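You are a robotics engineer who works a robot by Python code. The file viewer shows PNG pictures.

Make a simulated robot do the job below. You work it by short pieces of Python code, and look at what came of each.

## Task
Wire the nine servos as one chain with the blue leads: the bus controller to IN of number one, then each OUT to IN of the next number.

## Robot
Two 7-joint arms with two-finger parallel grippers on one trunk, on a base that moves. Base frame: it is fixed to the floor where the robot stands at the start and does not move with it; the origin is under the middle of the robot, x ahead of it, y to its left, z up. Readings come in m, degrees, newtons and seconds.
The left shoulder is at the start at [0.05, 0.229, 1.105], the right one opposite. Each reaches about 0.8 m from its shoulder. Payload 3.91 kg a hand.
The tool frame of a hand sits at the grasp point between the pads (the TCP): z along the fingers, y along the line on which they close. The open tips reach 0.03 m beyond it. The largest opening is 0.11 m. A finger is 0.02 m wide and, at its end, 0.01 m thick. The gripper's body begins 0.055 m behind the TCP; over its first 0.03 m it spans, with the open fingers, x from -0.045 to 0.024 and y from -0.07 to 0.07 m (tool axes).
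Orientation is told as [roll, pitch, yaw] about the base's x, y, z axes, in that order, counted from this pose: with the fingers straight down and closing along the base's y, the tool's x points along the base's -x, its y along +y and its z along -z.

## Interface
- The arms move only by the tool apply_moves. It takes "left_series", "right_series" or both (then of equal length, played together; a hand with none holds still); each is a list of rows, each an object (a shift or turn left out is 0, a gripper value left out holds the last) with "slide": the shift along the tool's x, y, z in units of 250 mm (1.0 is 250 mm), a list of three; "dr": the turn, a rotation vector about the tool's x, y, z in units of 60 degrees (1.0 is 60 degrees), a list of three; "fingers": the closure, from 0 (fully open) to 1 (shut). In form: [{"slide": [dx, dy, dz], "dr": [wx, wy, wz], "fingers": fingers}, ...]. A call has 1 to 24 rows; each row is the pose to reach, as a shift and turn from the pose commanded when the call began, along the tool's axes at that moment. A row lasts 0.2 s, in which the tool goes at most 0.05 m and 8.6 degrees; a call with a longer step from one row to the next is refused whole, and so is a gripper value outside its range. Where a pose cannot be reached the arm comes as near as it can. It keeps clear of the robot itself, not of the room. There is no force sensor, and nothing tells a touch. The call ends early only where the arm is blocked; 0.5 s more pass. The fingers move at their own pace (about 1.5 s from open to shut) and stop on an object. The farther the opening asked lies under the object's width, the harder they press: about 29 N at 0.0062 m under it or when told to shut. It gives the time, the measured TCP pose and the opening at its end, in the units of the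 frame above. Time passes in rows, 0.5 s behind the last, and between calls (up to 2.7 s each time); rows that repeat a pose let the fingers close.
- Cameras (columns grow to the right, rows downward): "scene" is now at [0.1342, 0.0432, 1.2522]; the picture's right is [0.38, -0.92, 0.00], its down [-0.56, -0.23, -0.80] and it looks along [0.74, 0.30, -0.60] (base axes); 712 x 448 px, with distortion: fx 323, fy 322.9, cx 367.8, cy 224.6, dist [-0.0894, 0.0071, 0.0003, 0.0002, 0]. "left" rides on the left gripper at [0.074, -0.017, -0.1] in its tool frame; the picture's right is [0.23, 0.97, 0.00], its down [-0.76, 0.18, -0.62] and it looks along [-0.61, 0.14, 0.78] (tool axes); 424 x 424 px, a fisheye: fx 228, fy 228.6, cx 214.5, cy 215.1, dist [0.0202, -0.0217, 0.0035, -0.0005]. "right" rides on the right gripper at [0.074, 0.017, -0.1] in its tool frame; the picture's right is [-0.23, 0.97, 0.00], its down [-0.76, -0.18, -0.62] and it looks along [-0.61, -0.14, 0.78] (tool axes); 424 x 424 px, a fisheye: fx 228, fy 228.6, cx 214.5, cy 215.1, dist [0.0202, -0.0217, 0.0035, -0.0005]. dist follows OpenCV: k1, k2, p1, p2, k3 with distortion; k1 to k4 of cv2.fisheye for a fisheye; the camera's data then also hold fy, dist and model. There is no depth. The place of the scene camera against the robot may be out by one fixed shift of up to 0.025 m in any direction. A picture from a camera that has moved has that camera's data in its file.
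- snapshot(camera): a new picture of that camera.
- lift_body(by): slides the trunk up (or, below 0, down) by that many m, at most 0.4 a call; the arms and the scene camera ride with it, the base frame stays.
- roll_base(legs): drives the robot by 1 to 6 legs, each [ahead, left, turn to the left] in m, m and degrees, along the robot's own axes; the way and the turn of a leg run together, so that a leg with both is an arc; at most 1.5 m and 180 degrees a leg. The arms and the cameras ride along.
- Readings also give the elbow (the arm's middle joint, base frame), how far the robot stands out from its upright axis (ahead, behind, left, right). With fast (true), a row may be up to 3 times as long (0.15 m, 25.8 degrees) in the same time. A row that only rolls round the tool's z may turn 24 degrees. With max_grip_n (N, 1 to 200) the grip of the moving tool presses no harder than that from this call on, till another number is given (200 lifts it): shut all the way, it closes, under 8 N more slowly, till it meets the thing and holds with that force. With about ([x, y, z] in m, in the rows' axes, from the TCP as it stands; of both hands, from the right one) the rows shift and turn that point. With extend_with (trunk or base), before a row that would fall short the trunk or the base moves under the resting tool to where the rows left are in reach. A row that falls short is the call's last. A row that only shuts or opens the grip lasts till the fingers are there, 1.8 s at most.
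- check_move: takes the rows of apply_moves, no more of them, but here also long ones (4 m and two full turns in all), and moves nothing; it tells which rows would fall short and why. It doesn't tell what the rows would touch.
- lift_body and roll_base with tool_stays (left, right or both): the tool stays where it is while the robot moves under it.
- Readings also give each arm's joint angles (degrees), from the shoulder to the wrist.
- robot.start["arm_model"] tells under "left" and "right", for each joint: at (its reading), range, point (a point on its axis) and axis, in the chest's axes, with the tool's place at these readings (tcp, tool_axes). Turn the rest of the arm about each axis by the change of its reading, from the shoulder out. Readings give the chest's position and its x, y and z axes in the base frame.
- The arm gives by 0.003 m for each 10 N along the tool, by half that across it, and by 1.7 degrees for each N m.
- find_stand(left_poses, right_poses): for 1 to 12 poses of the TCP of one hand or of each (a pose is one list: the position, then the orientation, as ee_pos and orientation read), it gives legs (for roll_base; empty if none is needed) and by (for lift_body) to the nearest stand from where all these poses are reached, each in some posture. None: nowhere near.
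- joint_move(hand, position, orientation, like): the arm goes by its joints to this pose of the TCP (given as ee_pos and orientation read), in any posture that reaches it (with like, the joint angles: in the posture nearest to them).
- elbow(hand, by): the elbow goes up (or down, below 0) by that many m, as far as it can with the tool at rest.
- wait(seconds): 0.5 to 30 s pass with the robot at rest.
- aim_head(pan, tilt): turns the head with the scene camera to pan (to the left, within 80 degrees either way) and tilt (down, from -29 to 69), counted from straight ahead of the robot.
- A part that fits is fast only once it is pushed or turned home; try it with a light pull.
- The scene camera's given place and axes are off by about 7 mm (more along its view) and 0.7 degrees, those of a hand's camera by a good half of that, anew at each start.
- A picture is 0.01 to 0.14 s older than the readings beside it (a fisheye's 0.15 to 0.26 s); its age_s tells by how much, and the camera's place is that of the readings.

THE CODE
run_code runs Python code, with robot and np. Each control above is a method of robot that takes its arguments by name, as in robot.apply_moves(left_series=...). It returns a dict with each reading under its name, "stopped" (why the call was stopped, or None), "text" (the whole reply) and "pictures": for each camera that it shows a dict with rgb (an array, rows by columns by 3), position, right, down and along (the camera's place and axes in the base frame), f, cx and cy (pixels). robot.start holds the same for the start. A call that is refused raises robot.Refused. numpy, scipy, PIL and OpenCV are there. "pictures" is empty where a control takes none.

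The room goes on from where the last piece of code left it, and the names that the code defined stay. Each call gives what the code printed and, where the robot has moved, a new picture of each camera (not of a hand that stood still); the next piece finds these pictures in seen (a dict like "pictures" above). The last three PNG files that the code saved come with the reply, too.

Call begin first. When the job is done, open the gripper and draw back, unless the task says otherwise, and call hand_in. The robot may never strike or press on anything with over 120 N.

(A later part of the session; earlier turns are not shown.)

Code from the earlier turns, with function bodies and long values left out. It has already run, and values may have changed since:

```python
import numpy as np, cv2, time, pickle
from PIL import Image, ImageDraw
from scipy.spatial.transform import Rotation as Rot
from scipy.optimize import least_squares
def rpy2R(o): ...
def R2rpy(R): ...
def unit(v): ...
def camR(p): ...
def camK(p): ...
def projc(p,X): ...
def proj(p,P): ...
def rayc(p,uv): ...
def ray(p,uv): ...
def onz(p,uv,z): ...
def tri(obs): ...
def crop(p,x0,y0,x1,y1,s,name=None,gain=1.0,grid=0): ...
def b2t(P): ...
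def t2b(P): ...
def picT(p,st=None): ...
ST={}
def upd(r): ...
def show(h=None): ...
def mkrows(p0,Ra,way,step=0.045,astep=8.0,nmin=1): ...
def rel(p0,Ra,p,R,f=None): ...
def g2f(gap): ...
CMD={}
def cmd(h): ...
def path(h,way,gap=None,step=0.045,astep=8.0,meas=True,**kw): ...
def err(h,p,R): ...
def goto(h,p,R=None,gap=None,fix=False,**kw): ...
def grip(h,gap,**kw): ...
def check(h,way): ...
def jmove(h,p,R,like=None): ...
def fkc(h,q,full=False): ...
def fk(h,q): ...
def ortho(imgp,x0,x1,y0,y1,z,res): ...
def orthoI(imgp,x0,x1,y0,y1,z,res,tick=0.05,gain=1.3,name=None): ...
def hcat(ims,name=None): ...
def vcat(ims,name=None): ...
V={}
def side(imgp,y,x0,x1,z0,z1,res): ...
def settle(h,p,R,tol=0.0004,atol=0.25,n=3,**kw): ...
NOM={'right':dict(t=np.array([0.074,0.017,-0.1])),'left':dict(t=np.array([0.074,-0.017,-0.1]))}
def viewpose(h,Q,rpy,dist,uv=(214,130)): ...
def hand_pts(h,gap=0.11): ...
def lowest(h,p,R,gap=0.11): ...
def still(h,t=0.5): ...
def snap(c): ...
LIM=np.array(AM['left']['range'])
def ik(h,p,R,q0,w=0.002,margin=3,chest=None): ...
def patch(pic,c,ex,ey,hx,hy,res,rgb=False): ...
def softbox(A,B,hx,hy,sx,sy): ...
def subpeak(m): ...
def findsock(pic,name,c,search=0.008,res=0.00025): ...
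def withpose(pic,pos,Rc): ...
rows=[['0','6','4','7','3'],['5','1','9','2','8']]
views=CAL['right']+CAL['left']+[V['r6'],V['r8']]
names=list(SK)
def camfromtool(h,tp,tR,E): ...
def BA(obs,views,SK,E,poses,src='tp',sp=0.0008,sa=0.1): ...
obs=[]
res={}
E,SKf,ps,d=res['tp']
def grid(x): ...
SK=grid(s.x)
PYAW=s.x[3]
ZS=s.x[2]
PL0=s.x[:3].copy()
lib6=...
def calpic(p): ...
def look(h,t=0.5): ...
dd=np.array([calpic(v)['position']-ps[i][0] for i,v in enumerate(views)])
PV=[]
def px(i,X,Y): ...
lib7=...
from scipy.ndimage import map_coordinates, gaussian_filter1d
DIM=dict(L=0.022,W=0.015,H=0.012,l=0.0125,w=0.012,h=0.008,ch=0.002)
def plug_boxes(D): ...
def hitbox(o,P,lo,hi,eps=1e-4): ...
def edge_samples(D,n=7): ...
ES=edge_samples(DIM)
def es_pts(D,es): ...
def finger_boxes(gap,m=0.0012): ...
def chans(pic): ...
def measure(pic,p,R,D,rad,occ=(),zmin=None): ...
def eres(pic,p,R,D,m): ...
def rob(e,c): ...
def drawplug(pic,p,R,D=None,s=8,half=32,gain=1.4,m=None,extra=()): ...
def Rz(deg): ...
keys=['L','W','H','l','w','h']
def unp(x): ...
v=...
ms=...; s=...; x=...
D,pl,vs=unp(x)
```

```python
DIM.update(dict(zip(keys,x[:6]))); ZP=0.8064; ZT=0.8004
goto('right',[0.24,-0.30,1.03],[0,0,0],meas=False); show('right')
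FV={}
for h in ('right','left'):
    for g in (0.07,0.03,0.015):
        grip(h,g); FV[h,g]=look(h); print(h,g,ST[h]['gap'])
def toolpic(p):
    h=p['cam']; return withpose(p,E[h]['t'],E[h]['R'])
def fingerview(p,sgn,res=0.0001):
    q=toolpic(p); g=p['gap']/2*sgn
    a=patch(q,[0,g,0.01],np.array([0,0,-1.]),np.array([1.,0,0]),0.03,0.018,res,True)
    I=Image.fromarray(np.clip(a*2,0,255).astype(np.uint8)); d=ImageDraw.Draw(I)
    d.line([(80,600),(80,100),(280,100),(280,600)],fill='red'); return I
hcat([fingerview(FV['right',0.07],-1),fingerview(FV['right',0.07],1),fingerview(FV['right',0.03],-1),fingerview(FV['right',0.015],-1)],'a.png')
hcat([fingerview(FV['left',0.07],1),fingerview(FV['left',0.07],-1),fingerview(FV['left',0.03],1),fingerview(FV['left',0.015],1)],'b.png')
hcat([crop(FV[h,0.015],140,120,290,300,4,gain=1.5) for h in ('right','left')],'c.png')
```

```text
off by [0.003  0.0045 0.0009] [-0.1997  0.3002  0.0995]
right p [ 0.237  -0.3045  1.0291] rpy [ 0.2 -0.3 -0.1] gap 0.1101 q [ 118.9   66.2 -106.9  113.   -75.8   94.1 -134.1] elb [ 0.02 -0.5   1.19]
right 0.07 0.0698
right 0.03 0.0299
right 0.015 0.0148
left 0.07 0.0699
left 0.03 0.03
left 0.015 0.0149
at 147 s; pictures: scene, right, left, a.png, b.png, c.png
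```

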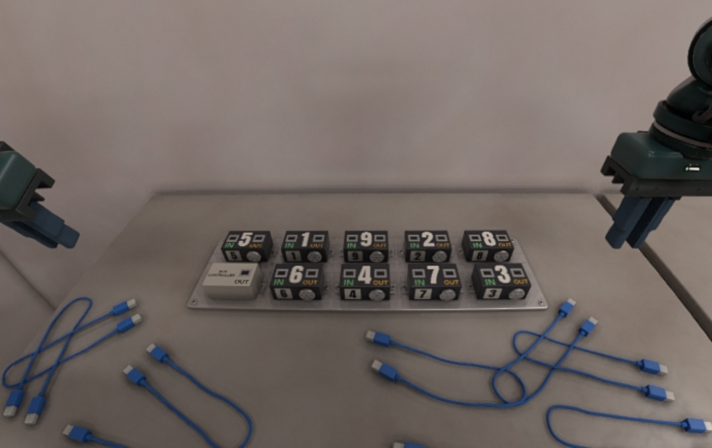

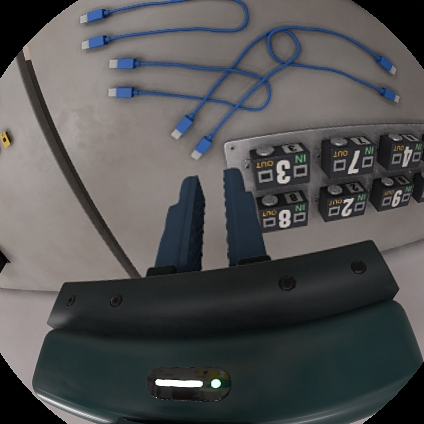

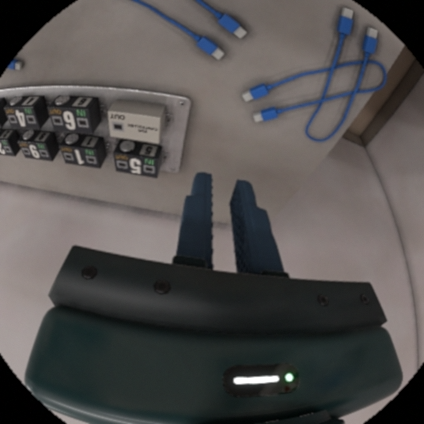

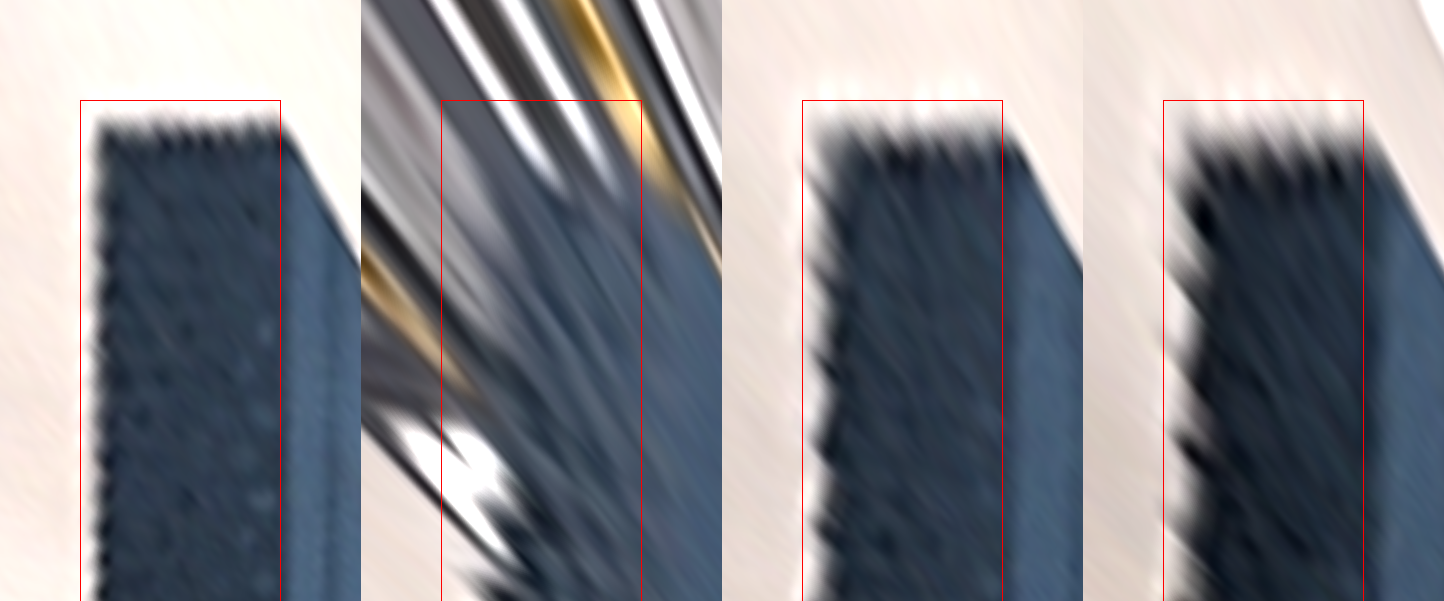

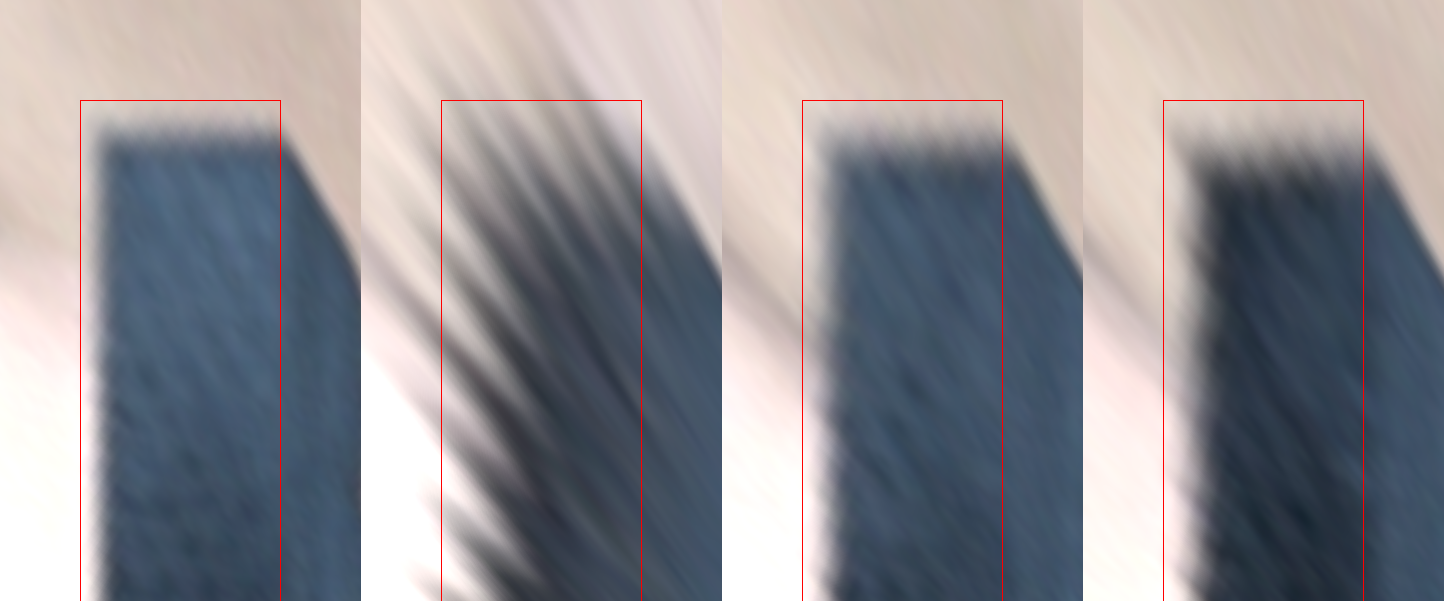

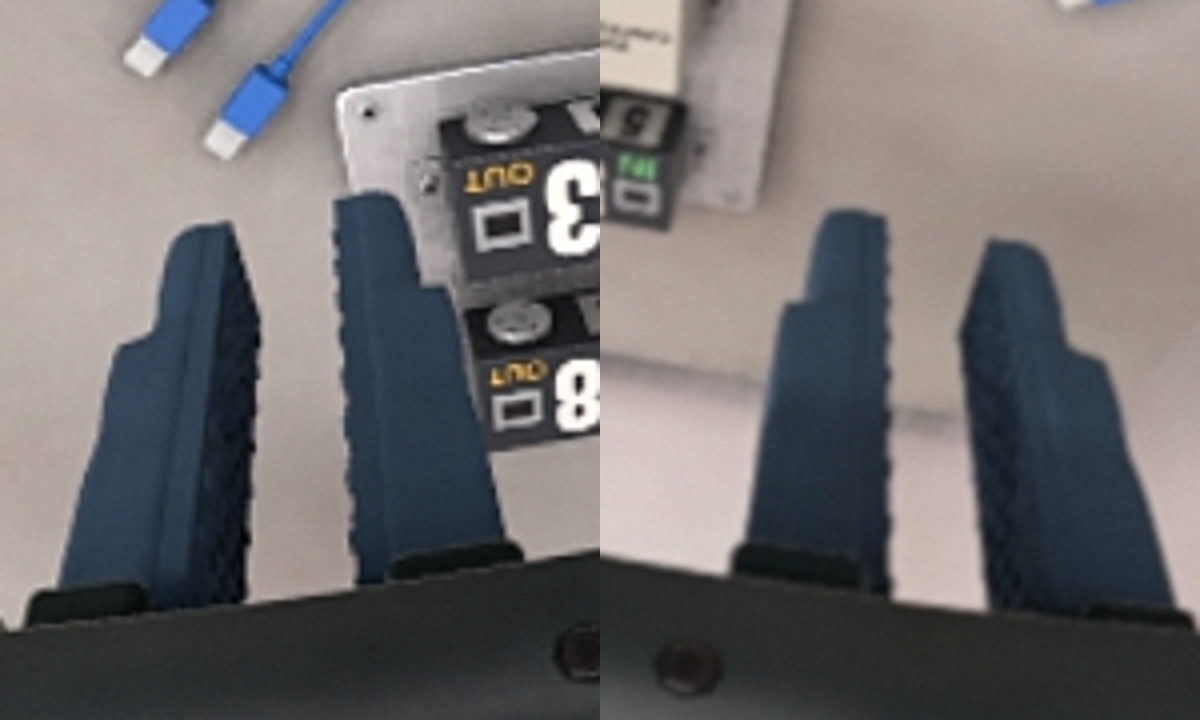

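```python
EX=np.array([np.cos(PYAW),np.sin(PYAW),0]); EY=np.array([-np.sin(PYAW),np.cos(PYAW),0])
def pnp(pic,pts,uvs,w=None,sp=0.0006,sa=0.05,sig=0.12):
    Rc=camR(pic); c=pic['position']; w=np.ones(len(pts)) if w is None else w
    def f(x):
        e=((projc(pic,(pts-c-x[:3])@(cv2.Rodrigues(x[3:])[0]@Rc))-uvs)*w[:,None]).ravel()
        return np.r_[rob(e,0.35)/sig,x[:3]/sp,x[3:]/np.radians(sa)]
    s=least_squares(f,np.zeros(6),x_scale=1e-3); x=s.x
    q=withpose(pic,c+x[:3],cv2.Rodrigues(x[3:])[0]@Rc); q['loc']=len(pts); q['dloc']=x[:3]; q['rms']=np.sqrt(np.mean(s.fun[:-6]**2))*sig
    h=pic['cam']
    if h in E: q['TR']=camR(q)@E[h]['R'].T; q['Tp']=q['position']-q['TR']@E[h]['t']
    return q
rv=[]
for vi,v in enumerate(views):
    if v['cam']!='right': continue
    o=[(SK[n],uv) for i,n,uv,s in obs if i==vi]
    rv.append(pnp(calpic(v),np.array([a for a,b in o]),np.array([b for a,b in o]),sp=0.002,sa=0.2))
TRES=0.00025; TC=PL0+EX*0.044; THX,THY=0.085,0.29
stack=[];wts=[]
a=np.arange(-THX,THX+TRES/2,TRES); b=np.arange(-THY,THY+TRES/2,TRES); A,B=np.meshgrid(a,b,indexing='ij'); Pw=TC+A.reshape(-1,1)*EX+B.reshape(-1,1)*EY
for v in rv:
    im=patch(v,TC,EX,EY,THX,THY,TRES); uv=proj(v,Pw); d=Pw-v['position']; r=np.linalg.norm(d,axis=1)
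    w=(np.abs(d[:,2])/r/r/r)**2
    ok=(np.hypot(uv[:,0]-214,uv[:,1]-215)<235)&(uv[:,0]>2)&(uv[:,0]<421)&(uv[:,1]>2)
    for lo,hi in finger_boxes(0.11,0.008): ok&=~hitbox(v['TR'].T@(v['position']-v['Tp']),(Pw-v['Tp'])@v['TR'],lo,hi,0)
    stack.append(im); wts.append((w*ok).reshape(im.shape))
stack=np.array(stack);wts=np.array(wts)
med=np.nanmedian(np.where(wts>0,stack,np.nan),0)
w2=wts/(1+((stack-med)/25)**4); TEX=np.nan_to_num((stack*w2).sum(0)/(w2.sum(0)+1e-9)).astype(np.float32)
Image.fromarray(np.clip(TEX[::-1,::-1]*1.5,0,255).astype(np.uint8)).resize((1740,510)).save('a.png')
FEAT=[]
for i,row in enumerate(rows):
    for j,n in enumerate(row):
        c=np.array([0.088*i,(2-j)*0.116])
        if n=='0': fs=[(0,-0.026,.011,.0115),(-0.018,-0.026,.006,.012),(0,0.012,.008,.014)]
        else: fs=[(0,.026,.011,.0115),(0,-.026,.011,.0115),(-0.0195,.026,.008,.011),(-0.0195,-.026,.008,.0125),(0.007,0,.011,.013),(-0.012,0,.011,.013)]
        for dx,dy,hx,hy in fs: FEAT.append((c[0]+dx,c[1]+dy,hx,hy))
lib8=r'''
from scipy.ndimage import gaussian_filter
def locate(pic,search=0.004,thr=0.88,occ=(),**kw):
    pts=[];uvs=[];w=[]
    H,W=pic['rgb'].shape[:2]
    for fx,fy,hx,hy in FEAT:
        c=PL0+EX*fx+EY*fy; uv=proj(pic,c)
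        if (c-pic['position'])@pic['along']<0.02: continue
        cs=proj(pic,np.array([c+EX*hx*a+EY*hy*b for a in(-1,1) for b in(-1,1)]))
        if cs.min()<2 or cs[:,0].max()>W-3 or cs[:,1].max()>H-3: continue
        if pic['model']=='fisheye':
            if np.hypot(cs[:,0]-214,cs[:,1]-215).max()>240 or uv[1]>275: continue
        J=np.array([proj(pic,c+EX*1e-3)-uv,proj(pic,c+EY*1e-3)-uv]).T
        sx,sy=np.linalg.norm(np.linalg.inv(J),axis=1)*1e-3*{'left':1.0,'right':0.55,'scene':0.8}[pic['cam']]
        if max(sx,sy)>0.0026: continue
        i0=int(round((fx-0.044+THX)/TRES)); j0=int(round((fy+THY)/TRES)); ni=int(round(hx/TRES)); nj=int(round(hy/TRES)); m=24
        T=gaussian_filter(TEX[i0-ni-m:i0+ni+m+1,max(j0-nj-m,0):j0+nj+m+1],[np.sqrt(max(s*s-0.0004**2,1e-10))/TRES for s in(sx,sy)])[m:-m,m:-m]
        im=patch(pic,c,EX,EY,ni*TRES+search,nj*TRES+search,TRES)
        i,j,s=subpeak(cv2.matchTemplate(im,np.ascontiguousarray(T),cv2.TM_CCOEFF_NORMED))
        if s<thr: continue
        pts.append(c); uvs.append(proj(pic,c+EX*(i*TRES-search)+EY*(j*TRES-search))); w.append(np.clip((s-thr)/(0.96-thr),.25,1))
    if len(pts)<2: return pic
    return pnp(pic,np.array(pts),np.array(uvs),np.array(w),**kw)
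'''
open('lib8.py','w').write(lib8); exec(lib8)
for vi in (1,8,13,18,23,26,30):
    q=locate(calpic(views[vi])); print(vi,q['loc'],q['rms'],q['dloc']*1e3,(q['position']-ps[vi][0])*1e3)
for v in PV: 
    q=locate(v); print(q['loc'],q.get('rms'),q.get('dloc'))
s=snap('scene'); q=locate(s,search=0.02,thr=0.75,sp=0.02,sa=1); print(q['loc'],q['rms'],q['dloc'],np.degrees(Rot.from_matrix(camR(q)@camR(s).T).as_rotvec()))
```

```text
1 31 0.04394672318874741 [ 0.4298 -0.5706  0.1256] [-0.1217  0.3168  0.3945]
8 40 0.043825335793439515 [-0.3848 -0.0051  0.2128] [-0.0154  0.2084  0.3256]
13 27 0.03966193764060429 [-0.0666  0.1242  0.3401] [-0.0986  0.192   0.0758]
18 30 0.07450775213660585 [0.1223 0.0499 0.2752] [-0.0059  0.1477  0.1426]
23 33 0.0658002676232473 [ 0.4103 -0.2565 -0.0894] [-0.0764  0.1835  0.1025]
26 36 0.0799277797469088 [ 0.1242  0.7722 -0.5407] [-0.1888  0.2185  0.2055]
30 27 0.07145974710541374 [ 0.5027  0.0947 -1.3544] [-0.0971  0.2899  0.3102]
17 0.04103910256758154 [ 0.0004  0.0005 -0.0008]
9 0.06578477403044221 [ 0.0006  0.0005 -0.0004]
28 0.03502128048111944 [0.0003 0.0008 0.    ]
14 0.07621531161732449 [ 0.0005  0.0003 -0.0007]
14 0.052327113689011814 [ 0.0009  0.0004 -0.0001]
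52 0.10135284522332186 [-0.0026 -0.0025 -0.0123] [ 0.9755 -0.0488 -0.3101]
at 147 s; pictures: a.png
```

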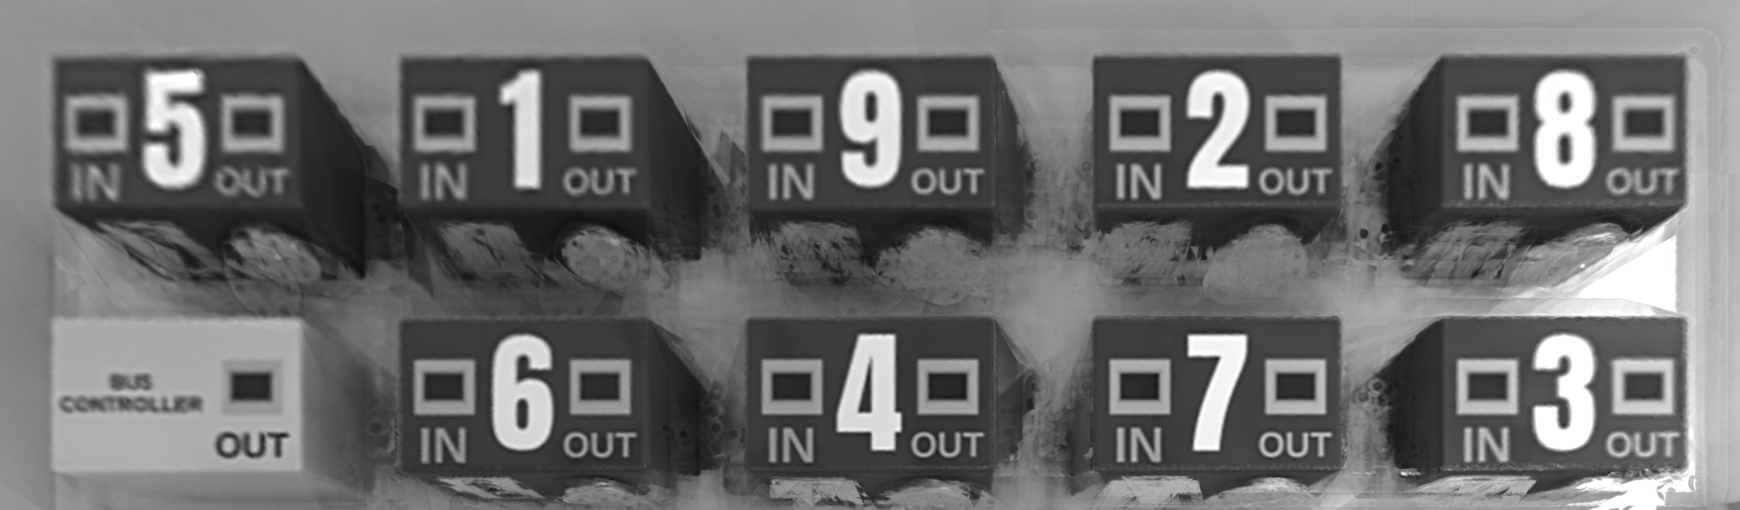

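```python
SCN=dict(R=camR(s).T@camR(q),t=camR(s).T@(q['position']-s['position']))
lib9=r'''
def scene():
    s=snap('scene'); Rc=camR(s); s=withpose(s,s['position']+Rc@SCN['t'],Rc@SCN['R']); s['loc']=0
    return locate(s,search=0.005,thr=0.8,sp=0.0015,sa=0.1)
def handocc(pic):
    return [(pic['Tp'],pic['TR'],finger_boxes(pic['gap']))] if 'Tp' in pic else []
def fit_table(pic,p,psi,rads=(6,4,3,2,1.5),zfree=0,D=None):
    D=D or DIM; x=np.array([p[0],p[1],p[2] if len(p)>2 else ZP,np.radians(psi)*0.02]); z0=x[2]; occ=handocc(pic)
    for rad in rads:
        m,n=measure(pic,x[:3],Rz(np.degrees(x[3]/0.02)),D,rad,occ)
        if len(m)<8: return None
        s=least_squares(lambda y:np.r_[rob(eres(pic,y[:3],Rz(np.degrees(y[3]/0.02)),D,m),rad/4)/0.5,(y[2]-z0)/(zfree or 1e-5)],x,x_scale=1e-3); x=s.x
    e=eres(pic,x[:3],Rz(np.degrees(x[3]/0.02)),D,m)
    return dict(p=x[:3],psi=np.degrees(x[3]/0.02),R=Rz(np.degrees(x[3]/0.02)),m=m,good=np.mean(np.abs(e)<.5)*len(m)/n,rms=np.median(np.abs(e)))
def find_plugs(pic,box=(-0.02,0.62,-0.6,0.6),res=0.001):
    x0,x1,y0,y1=box; a=ortho(pic,x0,x1,y0,y1,ZP+0.002,res).astype(np.float32)
    bl=((a[...,2]-a[...,0])>0.42*a[...,2])&(a[...,2]>60)
    op=cv2.morphologyEx(bl.astype(np.uint8),cv2.MORPH_OPEN,cv2.getStructuringElement(cv2.MORPH_ELLIPSE,(11,11)))
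    n,lab,st,cen=cv2.connectedComponentsWithStats(op); out=[]; g=cv2.GaussianBlur(a[...,0],(0,0),2.5); bf=cv2.GaussianBlur(bl.astype(np.float32),(0,0),1.5)
    for i in range(1,n):
        if not 180<st[i,4]<900: continue
        cy,cx=cen[i][1],cen[i][0]; an=np.radians(np.arange(0,360,3))
        sm=lambda im,r,an:map_coordinates(im,[cy-r*np.cos(an),cx-r*np.sin(an)],order=1)
        sc=sm(g,19,an)+sm(g,21,an)+25*sm(bf,-17,an)+20*sm(bf,-21,an)
        k=np.argmax(sc); psi=np.degrees(an[k]); c=np.array([x1-cy*res,y1-cx*res,ZP])
        p=c+Rz(psi)[:,0]*0.0115; f=fit_table(pic,p,psi,rads=(3,2.5,2,1.5))
        out.append(f if f else dict(p=p,psi=psi,R=Rz(psi),good=0))
    return out
TH=30.; FT=0.0285
def Ry(deg): return Rot.from_euler('y',deg,degrees=True).as_matrix()
def grasp_in_plug(th=None,lead=0.0025,clr=0.0015):
    """tool pose in the frame of a lying plug (x to the tip, z up)"""
    t=np.radians(th or TH); z=np.array([np.cos(t),0,-np.sin(t)]); x=np.array([np.sin(t),0,np.cos(t)]); R=np.c_[x,np.cross(z,x),z]
    p=np.array([-lead-(FT*np.cos(t)+0.01*np.sin(t)),0,-0.006+clr+FT*np.sin(t)+0.01*np.cos(t)])
    return p,R
def sockR(): return np.c_[[0,0,-1.],-EY,-EX]
def insert_pose(name,G,hgt=0.0,RS=None):
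    """G: plug pose in the tool frame; hgt: the shoulder above the servo top"""
    RS=sockR() if RS is None else RS
    Rt=RS@G[1].T; return SK[name]+[0,0,hgt]-Rt@G[0],Rt
def inv(p,R): return -R.T@p,R.T
def topview(pic=None,name='a.png',box=(-0.02,0.60,-0.6,0.6),z=None,res=0.0008):
    return orthoI(pic or scene(),*box,z or ZP,res,name=name)
'''
open('lib9.py','w').write(lib9); exec(lib9)
print(np.linalg.det(sockR()))
gp,gR=grasp_in_plug(); G0=inv(gp,gR); print(gp,R2rpy(gR)); p,R=insert_pose('0o',G0); print(p,R2rpy(R))
s0=V['s0']; Rc=camR(s0); s0=locate(withpose(s0,s0['position']+Rc@SCN['t'],Rc@SCN['R']),search=0.005,thr=0.8,sp=0.0015,sa=0.1)
PL=find_plugs(s0)
for f in PL: print(f['p'],round(f['psi'],1),round(f['good'],2))
hcat([crop(FV['right',0.07],170,0,330,130,5,gain=1.3),crop(FV['left',0.07],230,0,400,150,5,gain=1.3)],'a.png')
```

```text
1.0000000000000002
[-0.0322  0.      0.0184] [  0.  60. 180.]
[0.3216 0.2147 0.8786] [  0.     -30.      -1.0691]
[0.2977 0.4315 0.8064] 305.7 0.86
[ 0.2896 -0.3381  0.8064] 309.7 0.71
[0.2657 0.4044 0.8064] 313.9 0.92
[ 0.2509 -0.3572  0.8064] 305.9 0.74
[ 0.2405 -0.0066  0.8064] 71.4 0.82
[0.2126 0.3363 0.8064] 60.7 0.77
[ 0.1901 -0.0145  0.8064] 59.6 0.78
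[ 0.1682 -0.4268  0.8064] 246.6 0.78
[0.1756 0.3562 0.8064] 61.1 0.9
[0.1091 0.5265 0.8064] 197.5 0.7
[ 0.1292 -0.4111  0.8064] 247.1 0.8
[0.103  0.4815 0.8064] 193.5 0.67
[0.0868 0.4002 0.8064] 80.3 0.9
[ 0.0815 -0.4425  0.8064] 257.1 0.73
[ 0.0849 -0.0392  0.8064] 82.4 0.91
[0.0451 0.4066 0.8064] 81.1 0.8
[ 0.0434 -0.0326  0.8064] 82.0 0.91
[ 0.0405 -0.4331  0.8064] 257.2 0.76
at 147 s; pictures: a.png
```

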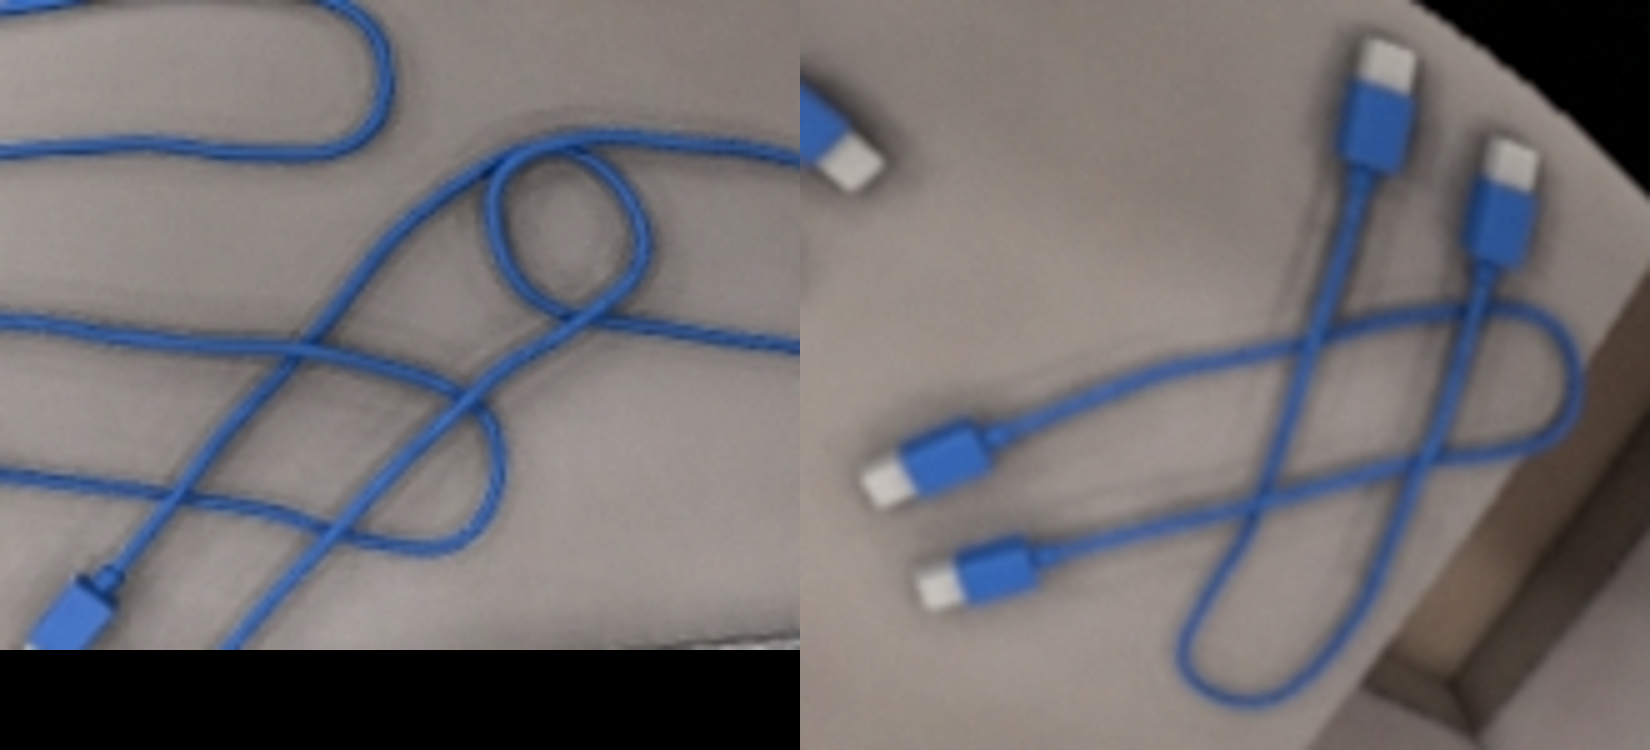

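```python
lib10=r'''
def dense_hand(h,gap):
    def box(lo,hi,n): return np.array(np.meshgrid(*[np.linspace(a,b,k) for a,b,k in zip(lo,hi,n)])).reshape(3,-1).T
    g=gap/2
    P=[box([-.01,g,-.05],[.01,g+.012,FT],[2,2,6]),box([-.01,-g-.012,-.05],[.01,-g,FT],[2,2,6]),box([-.045,-.075,-.12],[.024,.075,-.055],[4,9,4])]
    P.append(E[h]['t']+box([-.022,-.022,-.04],[.022,.022,.004],[3,3,3])@E[h]['R'].T)
    return np.concatenate(P)
def clearance(h,p,R,gap=0.03):
    W=dense_hand(h,gap)@R.T+p; l=np.c_[(W-PL0)@EX,(W-PL0)@EY]
    top=np.where((l[:,0]>-0.04)&(l[:,0]<0.112)&(np.abs(l[:,1])<0.278),ZS,np.where((l[:,0]>-0.052)&(l[:,0]<0.13)&(np.abs(l[:,1])<0.31),ZT+0.006,ZT))
    c=W[:,2]-top; return np.round([c[:48].min(),c[48:-27].min(),c[-27:].min()],4)
def grasp_pose(f,up=0.0,**kw):
    gp,gR=grasp_in_plug(**kw); return f['p']+f['R']@gp+[0,0,up],f['R']@gR
def servo_to(h,pic,p,R,step=0.045,gap=None,**kw):
    """a move by the difference between the pose seen and the pose wanted"""
    p0,Ra=pic['Tp'],pic['TR']
    rows=[rel(p0,Ra,a,b,None if gap is None else g2f(gap)) for a,b in mkrows(p0,Ra,[(p,R)],step)]
    r=upd(robot.apply_moves(**{h+'_series':rows},**kw)); CMD[h]=(np.array(p),R)
    return r
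def see(h,t=0.5):
    return locate(look(h,t))
'''
open('lib10.py','w').write(lib10); exec(lib10)
goto('left',[0.18,0.55,1.10],[0,-10,0],meas=False); show('left')
f=PL[5]; p,R=grasp_pose(f); print(p,R2rpy(R),clearance('right',p,R))
way=[([0.24,-0.05,1.0],rpy2R([0,20,-60])),(p+[0,0,0.12],R),(p+[0,0,0.07],R)]
print(check('right',way+[(p,R)]))
```

```text
off by [-0.007   0.0307  0.0058] [0.0982 2.     0.0191]
left p [0.187  0.5193 1.0942] rpy [ -0.1 -12.   -0. ] gap 0.0149 q [  87.5   93.3  -58.3  100.2  -85.7  106.8 -172.3] elb [-0.12  0.54  1.13]
[0.1968 0.3083 0.8248] [   0.      60.    -119.298] [0.0015 0.0129 0.1222]
right hand would fall short: row 4 (row 4: joint 5 at its end (1 is at the shoulder); short by 0.038 m and 0.0 degrees; another posture of the arm reaches the last pose; with extend_with the robot looks for a place from which the rows are in reach)
at 149 s; pictures: scene, left
```

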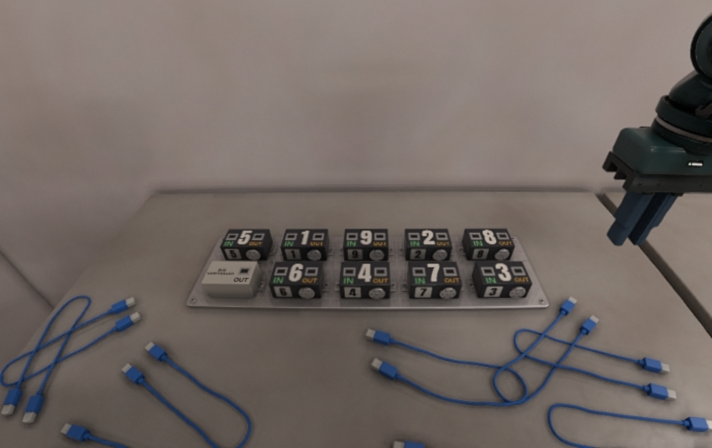

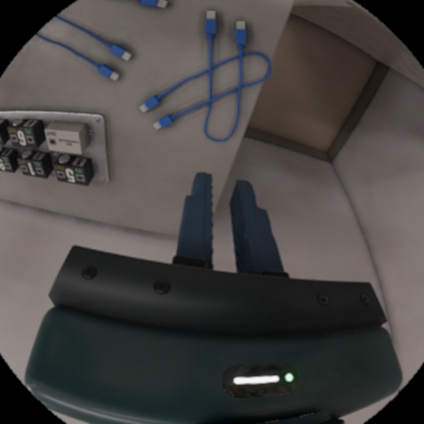

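```python
lib11=r'''
def sols(h,p,R,chest=None,n=60,seed=0):
    rng=np.random.default_rng(seed); out=[]; c=ST['chest'] if chest is None else np.asarray(chest)
    for i in range(n):
        q0=np.array([rng.uniform(20,120),rng.uniform(0,90),rng.uniform(-120,-20),rng.uniform(40,130),rng.uniform(-150,150),rng.uniform(-100,100),rng.uniform(-160,160)])
        q,e=ik(h,p,R,q0,chest=c)
        if e<1e-4:
            el=ST['chestR']@fkc(h,q,True)[2][3]+c; out.append((q,el,np.minimum(q-LIM[:,0],LIM[:,1]-q).min()))
    return out
def listsols(h,p,R,chest=None,k=4,n=60):
    s=[x for x in sols(h,p,R,chest,n) if x[0][0]>10]
    for br in (1,-1):
        b=sorted([x for x in s if x[0][5]*br>0],key=lambda x:x[1][2])
        for x in [b[i] for i in sorted(set(np.linspace(0,len(b)-1,k).astype(int)))] if b else []: print('   ',np.round(x[0]).astype(int),np.round(x[1],2),round(x[2]))
'''
open('lib11.py','w').write(lib11); exec(lib11)
c=ST['chest'].copy(); print(c)
for dy in (0,0.15,0.3):
    print('dy',dy,'grasp'); listsols('right',p,R,c+[0,dy,0])
    print('insert'); listsols('right',*insert_pose('0o',G0),c+[0,dy,0])
```

```text
[-0.1631 -0.0016  1.1224]
dy 0 grasp
    [  23  -20  -64   78    3  -45 -169] [ 0.01 -0.11  0.86] 3
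    [  51  -14  -92   78    8  -43 -128] [ 0.12 -0.14  0.94] 9
    [  75  -20 -116   78   10  -39  -91] [ 0.16 -0.11  1.04] 3
    [  75  -20 -116   78   10  -39  -90] [ 0.16 -0.11  1.04] 3
insert
dy 0.15 grasp
    [  22    8  -64  108   14  -50 -168] [ 0.01 -0.1   0.84] 4
    [  52   14  -93  108    7  -44 -127] [ 0.13 -0.14  0.93] 36
    [  78    7 -119  108   -3  -43  -86] [ 0.19 -0.1   1.05] 28
    [  98  -10 -139  108  -11  -47  -48] [ 0.19 -0.01  1.15] 8
insert
    [  54   -1  -65   91 -158  102 -111] [ 0.14 -0.06  0.95] 6
    [  82    4  -96   91 -128   84  -88] [ 0.19 -0.08  1.08] 27
    [ 111   -8 -128   91 -101   55  -74] [ 0.18 -0.02  1.22] 15
    [ 123  -20 -142   91  -85   37  -73] [0.14 0.04 1.27] 3
    [  30  -20  -38   90  -16 -103   37] [0.05 0.04 0.88] 3
    [ 63   2 -75  90  33 -97  78] [ 0.17 -0.07  0.99] 18
    [  90    2 -104   90   59  -78   97] [ 0.2  -0.07  1.12] 25
    [ 123  -20 -142   90   95  -37  107] [0.14 0.04 1.27] 3
dy 0.3 grasp
    [  24   39  -63  124 -153   38   14] [-0.   -0.11  0.9 ] 11
    [  37   42  -77  124 -161   34   30] [ 0.04 -0.12  0.93] 3
    [  37   42  -77  124 -161   34   30] [ 0.04 -0.12  0.93] 3
    [  95   23 -142  124  149   42  122] [ 0.18 -0.04  1.13] 5
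    [  22   38  -61  124   28  -39 -169] [-0.01 -0.11  0.89] 3
    [  43   43  -84  124   14  -33 -141] [ 0.05 -0.13  0.95] 20
    [  80   35 -125  124  -19  -34  -85] [ 0.14 -0.1   1.07] 20
    [  96   22 -144  124  -32  -43  -56] [ 0.18 -0.03  1.14] 3
insert
    [  52   26  -61  111 -148   98 -114] [ 0.12 -0.05  0.95] 16
    [  76   32  -89  111 -133   84  -97] [ 0.15 -0.08  1.06] 31
    [ 106   23 -124  111 -119   61  -79] [ 0.17 -0.04  1.19] 23
    [ 122    8 -144  111 -113   41  -67] [0.16 0.04 1.27] 3
    [  25   -2  -27  111   -4 -108   27] [0.04 0.09 0.85] 7
    [ 67  31 -79 111  42 -90  77] [ 0.14 -0.07  1.02] 25
    [  89   30 -104  111   53  -75   90] [ 0.16 -0.07  1.11] 33
    [ 122    8 -144  111   67  -41  113] [0.16 0.04 1.27] 3
at 149 s; pictures: none, as the robot has not moved
```

```python
lib12=r'''
def ikb(h,p,R,base,q0,zc=None):
    """IK for a base at (x,y,heading)"""
    C=Rz(base[2]); c=np.array([base[0],base[1],zc or ST['chest'][2]]); keep=ST['chestR']; ST['chestR']=C
    try: q,e=ik(h,p,R,q0,chest=c,margin=0)
    finally: ST['chestR']=keep
    return q,e,C@fkc(h,q,True)[2][3]+c
def bestpost(h,p,R,base,zc=None):
    best=(-99,None,None)
    for q0 in ([50,45,-65,110,-100,50,-40],[70,35,-80,100,-110,60,-60],[85,30,-95,95,-120,80,-90],[60,60,-60,110,-60,60,30]):
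        q,e,el=ikb(h,p,R,base,q0,zc)
        if e>1e-4 or q[5]<0: continue
        m=min(np.minimum(q-LIM[:,0],LIM[:,1]-q).min(),q[5]*1.2-5,(el[2]-0.92)*400,(q[3]-25))
        if m>best[0]: best=(m,q,el)
    return best
def basenow():
    C=ST['chestR']; return np.array([ST['chest'][0],ST['chest'][1],np.degrees(np.arctan2(C[1,0],C[0,0]))])
def search_base(tasks,xs=(-0.25,-0.17),ys=(-0.2,-0.1,0,0.1,0.2),hs=(-25,-12,0,12,25),k=6):
    out=[]
    for x in xs:
        for y in ys:
            for hd in hs:
                b=[bestpost(h,p,R,(x,y,hd)) for h,p,R in tasks]; out.append((min(a[0] for a in b),(x,y,hd),b))
    out.sort(key=lambda a:-a[0])
    for m,bs,b in out[:k]: print(round(m),bs,[np.round(a[1]).astype(int).tolist() if a[1] is not None else None for a in b])
    return out
def base_to(x,y,hd,**kw):
    b=basenow(); d=Rz(b[2]).T@np.array([x-b[0],y-b[1],0]); legs=[]
    if np.hypot(d[0],d[1])>0.008: legs.append([float(d[0]),float(d[1]),0])
    if abs(hd-b[2])>1: legs.append([0,0,float(hd-b[2])])
    if legs: upd(robot.roll_base(legs=legs,**kw))
    CMD.clear(); print('base',basenow(),ST['chest'][2])
'''
open('lib12.py','w').write(lib12); exec(lib12)
t=time.time()
o=search_base([('right',p,R),('right',*insert_pose('0o',G0))]); print(time.time()-t)
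o=search_base([('right',p,R)])
```

```text
8 (-0.25, 0.2, -12) [[54, 8, -86, 89, -140, 29, 16], [82, -9, -95, 62, -123, 70, -113]]
6 (-0.25, 0.1, 0) [[53, 3, -85, 85, -158, 34, 36], [83, -11, -95, 57, -123, 74, -104]]
4 (-0.25, 0.2, 0) [[49, 21, -80, 100, -152, 33, 27], [82, 9, -93, 78, -126, 75, -104]]
2 (-0.25, 0.2, 12) [[43, 34, -74, 110, -162, 37, 38], [85, 26, -97, 92, -125, 77, -94]]
1 (-0.17, 0.2, -25) [[50, 0, -92, 96, -145, 33, 18], [83, -18, -98, 72, -124, 72, -107]]
1 (-0.17, 0.1, -12) [[49, -6, -92, 90, -163, 39, 38], [82, -21, -98, 66, -124, 77, -98]]
16.53337597846985
16 (-0.25, 0.2, -25) [[58, -7, -92, 77, -122, 25, 0]]
13 (-0.25, 0.1, -12) [[56, -10, -91, 73, -146, 28, 26]]
8 (-0.25, 0.2, -12) [[54, 8, -86, 89, -140, 29, 16]]
7 (-0.25, 0, 0) [[57, -16, -90, 62, -157, 29, 41]]
6 (-0.25, 0.1, 0) [[53, 3, -85, 85, -158, 34, 36]]
6 (-0.17, 0.1, -25) [[51, -17, -98, 81, -152, 33, 29]]
at 149 s; pictures: none, as the robot has not moved
```

```python
t=time.time()
for x in (0.30,0.38,0.46):
    print('ahead of base',x)
    for y in (-0.3,-0.2,-0.1,0,0.1,0.2,0.3):
        print(f'  y {y:5.1f}',[round(bestpost('right',*grasp_pose(dict(p=np.array([x-0.17,y,ZP]),R=Rz(psi))),(-0.17,0,0))[0]) for psi in (30,45,60,75,90,105,120,135,150,165,180)])
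print('insert')
for n in ('5i','1i','9i','2i','8o','0o','6o','4o','7o','3o'):
    b=bestpost('right',*insert_pose(n,G0),(-0.17,0,0)); print(n,round(b[0]),None if b[1] is None else np.round(b[1]))
print(time.time()-t)
```

```text
ahead of base 0.3
  y  -0.3 [-99, 6, 26, 35, 43, 40, 28, 17, 9, 3, 5]
  y  -0.2 [0, 0, 8, 21, 29, 37, 40, 27, 17, 9, 3]
  y  -0.1 [-99, 1, 6, 13, 22, 30, 34, 32, 24, 14, 6]
  y   0.0 [-99, -24, -6, 12, 20, 18, 18, 19, 22, 16, 6]
  y   0.1 [-99, -99, -40, -5, 3, 4, 7, 11, 17, 17, 4]
  y   0.2 [-99, -99, -99, -10, 0, -1, 3, 11, 11, -99, -99]
  y   0.3 [-99, -99, -99, -3, 7, 5, 6, 0, -99, -99, -99]
ahead of base 0.38
  y  -0.3 [-99, 14, 34, 47, 48, 32, 18, 7, 1, 3, 1]
  y  -0.2 [0, 4, 14, 33, 44, 44, 30, 17, 7, 2, 6]
  y  -0.1 [-31, 1, 17, 26, 33, 31, 29, 25, 13, 3, 3]
  y   0.0 [-99, -36, 9, 17, 17, 16, 18, 22, 17, 4, -99]
  y   0.1 [-99, -99, -11, 5, 4, 7, 12, 19, 15, -99, -99]
  y   0.2 [1, -99, -99, 2, 6, 4, 12, 12, -99, -99, -99]
  y   0.3 [-99, -99, -99, 8, 13, 9, 2, -99, -99, -99, -99]
ahead of base 0.46
  y  -0.3 [4, 16, 43, 50, 38, 21, 5, -99, -99, -99, -99]
  y  -0.2 [4, 9, 28, 41, 37, 34, 19, 4, -99, -99, -99]
  y  -0.1 [-29, 13, 22, 27, 26, 26, 28, 12, -99, -99, -99]
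  y   0.0 [-99, -6, 14, 15, 14, 17, 23, 11, -99, -99, -99]
  y   0.1 [-99, -99, 4, 10, 7, 13, 21, -99, -99, -99, -99]
  y   0.2 [1, -99, 4, 13, 7, 13, -1, -99, -99, -99, -99]
  y   0.3 [-99, -99, 4, 16, 12, -99, -99, -99, -99, -99, -99]
insert
5i -99 None
1i 3 [  82.  -20.  -95.   43. -122.   71. -109.]
9i 28 [  82.    5.  -94.   74. -126.   75. -104.]
2i 40 [  85.   25.  -97.   90. -124.   70. -106.]
8o 44 [  85.   50.  -98.   97. -120.   61. -122.]
0o -99 None
6o 20 [  83.   -3.  -97.   83. -127.   83.  -89.]
4o 35 [  85.   19.  -99.  103. -128.   80.  -88.]
7o 29 [  83.   40.  -97.  115. -130.   76.  -97.]
3o 26 [  80.   61.  -94.  118. -128.   68. -113.]
23.478914737701416
at 149 s; pictures: none, as the robot has not moved
```

```python
goto('left',[0.20,0.40,1.12],[0,-15,0]); show('left')
base_to(-0.27,0.12,0)
f=PL[14]; p,R=grasp_pose(f); print(p,R2rpy(R),clearance('right',p,R))
b=bestpost('right',p+[0,0,0.1],R,basenow()); print(b)
way=[([0.12,-0.14,1.0],rpy2R([0,10,-50])),(p+[0,0,0.12],R),(p+[0,0,0.06],R)]
t=check('right',way+[(p,R)]); print(t)
if 'every' in t:
    path('right',way,gap=0.032); show('right')
    v=see('right'); g=fit_table(v,f['p'],f['psi']); print(v['loc'],g['p'],g['psi'],g['good'],g['rms'])
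    drawplug(v,g['p'],g['R'],m=g['m']).save('a.png')
```

```text
off by [-0.0015 -0.0005  0.0028] [-0.1933 -0.3    -0.0513]
left p [0.2015 0.4005 1.1172] rpy [  0.2 -14.7   0. ] gap 0.0149 q [  89.5   82.6  -53.   114.6  -82.6  110.7 -147.5] elb [-0.06  0.53  1.13]
base [-0.2707  0.1208  0.0114] 1.1222
[ 0.0806 -0.0711  0.8248] [  0.      60.     -97.6083] [0.0015 0.0129 0.1222]
(np.float64(20.29901314530086), array([ 50.9885,  82.832 , -69.9124, 123.701 , -45.5721,  41.312 , -74.4671]), array([-0.1717, -0.4135,  1.0914]))
every row is in reach
right p [ 0.0819 -0.0734  0.8855] rpy [ -0.3  59.8 -97.8] gap 0.0322 q [  84.8   79.8 -114.   119.9  -34.6   34.6  -89.9] elb [-0.15 -0.41  1.11]
11 [ 0.0849 -0.0382  0.8064] 80.6690591388906 0.9078947368421053 0.13608468624888276
at 157 s; pictures: scene, right, left, a.png
```

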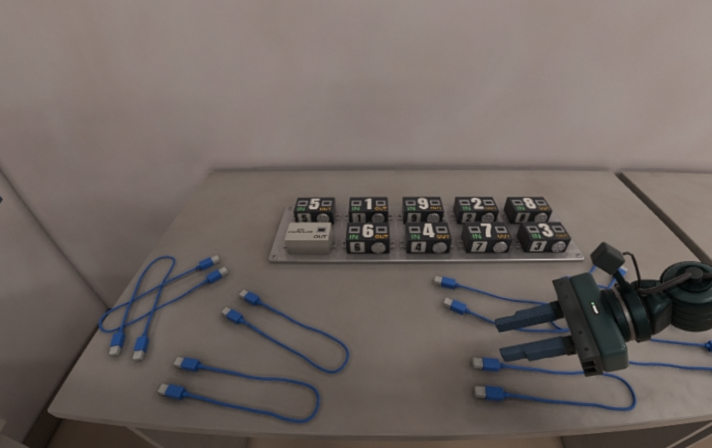

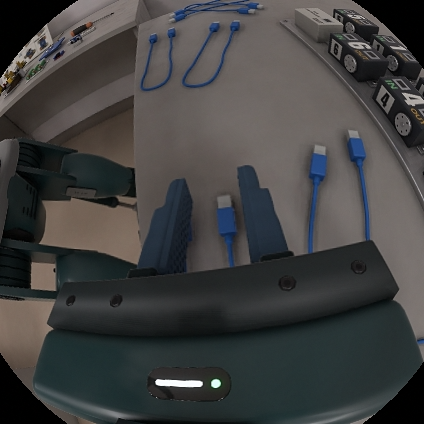

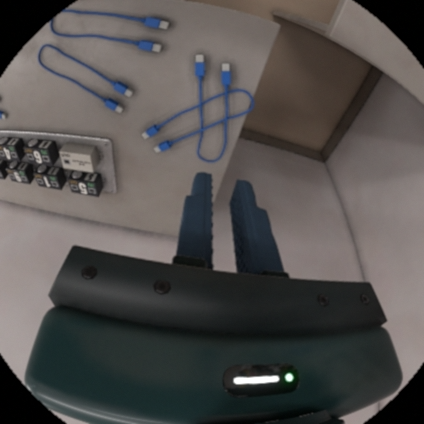

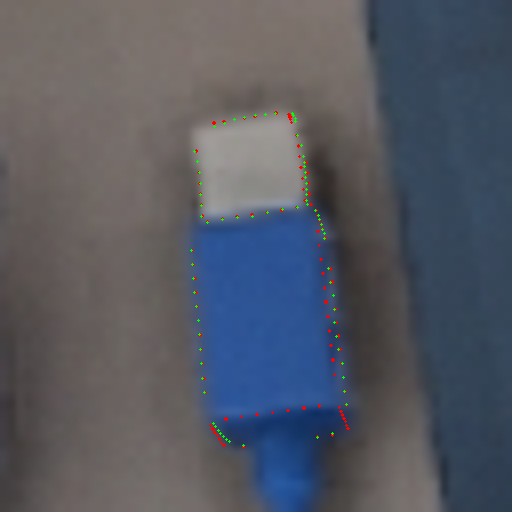

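```python
def report(v,g,tag=''):
    pt=v['TR'].T@(g['p']-v['Tp']); gp,gR=grasp_in_plug(); cur=g['R'].T@(v['Tp']-g['p'])
    print(tag,'loc',v['loc'],'plug',g['p'],round(g['psi'],1),'good',round(g['good'],2),'tool-ideal mm',np.round((cur-gp)*1e3,1),'deg',np.round(np.degrees(Rot.from_matrix(g['R'].T@v['TR']@gR.T).as_rotvec()),1))
servo_to('right',v,*grasp_pose(g,up=0.015))
v=see('right'); g=fit_table(v,g['p'],g['psi']); report(v,g)
g2=fit_table(v,g['p'],g['psi'],rads=(2,1.5,1.5),zfree=0.005); print('free z',g2['p'])
servo_to('right',v,*grasp_pose(g,up=0.0),step=0.008)
v=see('right'); g=fit_table(v,g['p'],g['psi']); report(v,g)
g2=fit_table(v,g['p'],g['psi'],rads=(2,1.5,1.5),zfree=0.005); print('free z',g2['p']); show('right')
drawplug(v,g['p'],g['R'],m=g['m'],half=45).save('a.png')
```

```text
loc 0 plug [ 0.0847 -0.0389  0.8064] 80.5 good 0.95 tool-ideal mm [ 0.2 -0.4 15.7] deg [-0.4  0.1  0.1]
free z [ 0.0847 -0.0391  0.8068]
 loc 0 plug [ 0.0841 -0.039   0.8064] 80.5 good 0.9 tool-ideal mm [ 0.5 -0.6  0.5] deg [ 0.3 -0.4  0.1]
free z [ 0.0841 -0.0387  0.8059]
right p [ 0.0796 -0.0713  0.8254] rpy [ -0.5  60.4 -99.8] gap 0.0322 q [  73.8   74.7 -113.9  114.2  -24.8   28.5 -105.7] elb [-0.13 -0.4   1.09]
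at 159 s; pictures: scene, right, a.png
```

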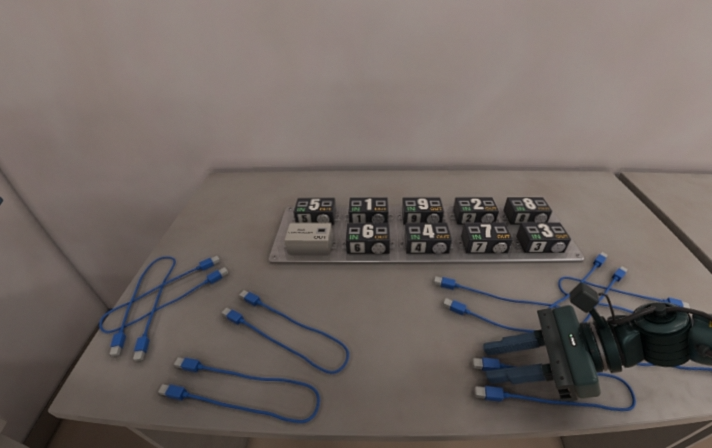

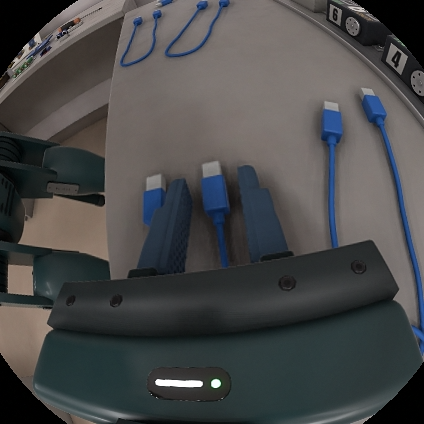

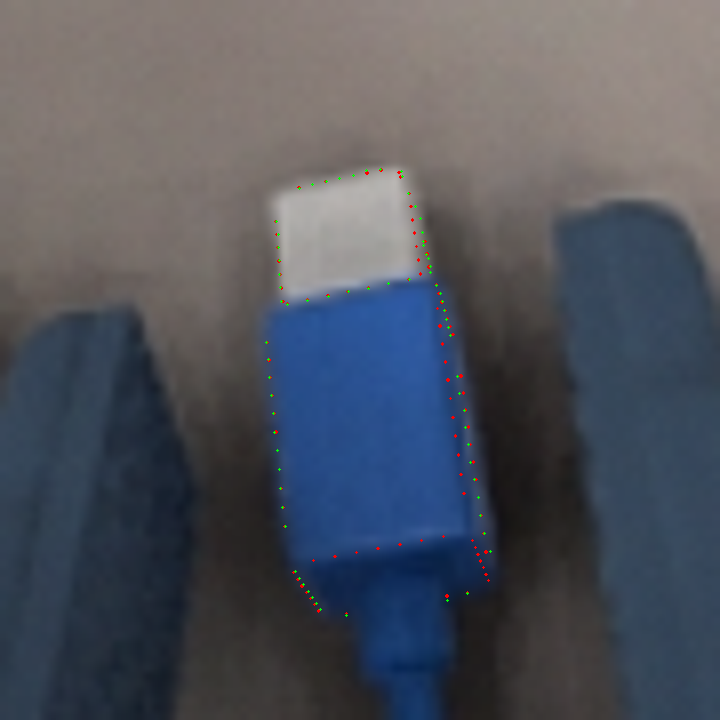

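```python
lib13=r'''
def comp(A,B): return A[0]+A[1]@B[0],A[1]@B[1]
def dpose(x): return x[:3],cv2.Rodrigues(x[3:6]/0.02)[0]
def fit_hand(pic,G,sig=(3,1,0.5,1,2,2),rads=(3,2,1.5,1.5),others=(),zmin=None):
    """G: plug in the tool frame; sig: mm along, across, thick; deg roll, pitch, yaw"""
    sg=np.r_[np.array(sig[:3])*1e-3,np.radians(sig[3:])*0.02]; T=(pic['Tp'],pic['TR']); x=np.zeros(6); occ=handocc(pic); pics=[pic]+list(others)
    W=lambda y:comp(T,comp(G,dpose(y)))
    for rad in rads:
        ms=[measure(q,*W(x),DIM,rad,occ+(handocc(q) if q is not pic else []),zmin) for q in pics]
        s=least_squares(lambda y:np.concatenate([rob(eres(q,*W(y),DIM,m[0]),rad/4)/0.6 for q,m in zip(pics,ms)]+[y/sg]),x,x_scale=1e-3); x=s.x
    e=eres(pic,*W(x),DIM,ms[0][0])
    return dict(G=comp(G,dpose(x)),W=W(x),d=np.r_[x[:3]*1e3,np.degrees(x[3:]/0.02)],m=ms[0][0],ms=[m[0] for m in ms],good=np.sum(np.abs(e)<.5)/max(ms[0][1],1))
def gdesc(G):
    d=comp(grasp_in_plug(),G); return np.round(np.r_[d[0]*1e3,np.degrees(Rot.from_matrix(d[1]).as_rotvec())],2)
def centred(G):
    """the plug squared up between the pads"""
    d=gdesc(G); g=inv(*grasp_in_plug()); return comp(g,(np.array([d[0],0,d[2]])*1e-3,Ry(d[4])))
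def hold(h,n=3,**kw): return upd(robot.apply_moves(**{h+'_series':[{} for _ in range(n)]},**kw))
def shift(h,d,n=1,gap=None,**kw):
    p,R=ST[h]['p'],ST[h]['R']; d=np.asarray(d,float); n=int(max(n,np.ceil(np.linalg.norm(d)/0.045)))
    r=upd(robot.apply_moves(**{h+'_series':[rel(p,R,p+d*(i+1)/n,R,None if gap is None else g2f(gap)) for i in range(n)]},**kw))
    if h in CMD: CMD[h]=(CMD[h][0]+d,CMD[h][1])
    return r
'''
open('lib13.py','w').write(lib13); exec(lib13)
Gp=comp(inv(v['Tp'],v['TR']),(g2['p'],g2['R'])); print('before',gdesc(Gp))
grip('right',0.019); grip('right',0.0); print(ST['right']['gap'])
v=see('right'); k=fit_hand(v,centred(Gp)); print(gdesc(k['G']),k['good'],ST['right']['gap']); I1=drawplug(v,*k['W'],m=k['m'],half=40)
shift('right',[0,0,0.03],3)
v=see('right'); k=fit_hand(v,centred(Gp)); print(gdesc(k['G']),k['good'],ST['right']['gap'])
k2=fit_hand(v,centred(Gp),sig=(3,3,3,3,5,3)); print(gdesc(k2['G']),k2['good'])
hcat([I1,drawplug(v,*k['W'],m=k['m'],half=40)],'a.png')
```

```text
before [-0.28  0.54 -1.17 -0.27  0.39 -0.21]
0.0138
[-0.29 -0.09 -1.06 -0.04 -0.11 -0.26] 0.9411764705882353 0.0138
[-0.25 -0.1  -1.07  0.03 -0.25 -0.28] 0.9428571428571428 0.0138
[-0.73 -0.22 -0.32 -0.76 -0.05 -0.35] 0.9767441860465116
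at 162 s; pictures: scene, right, a.png
```

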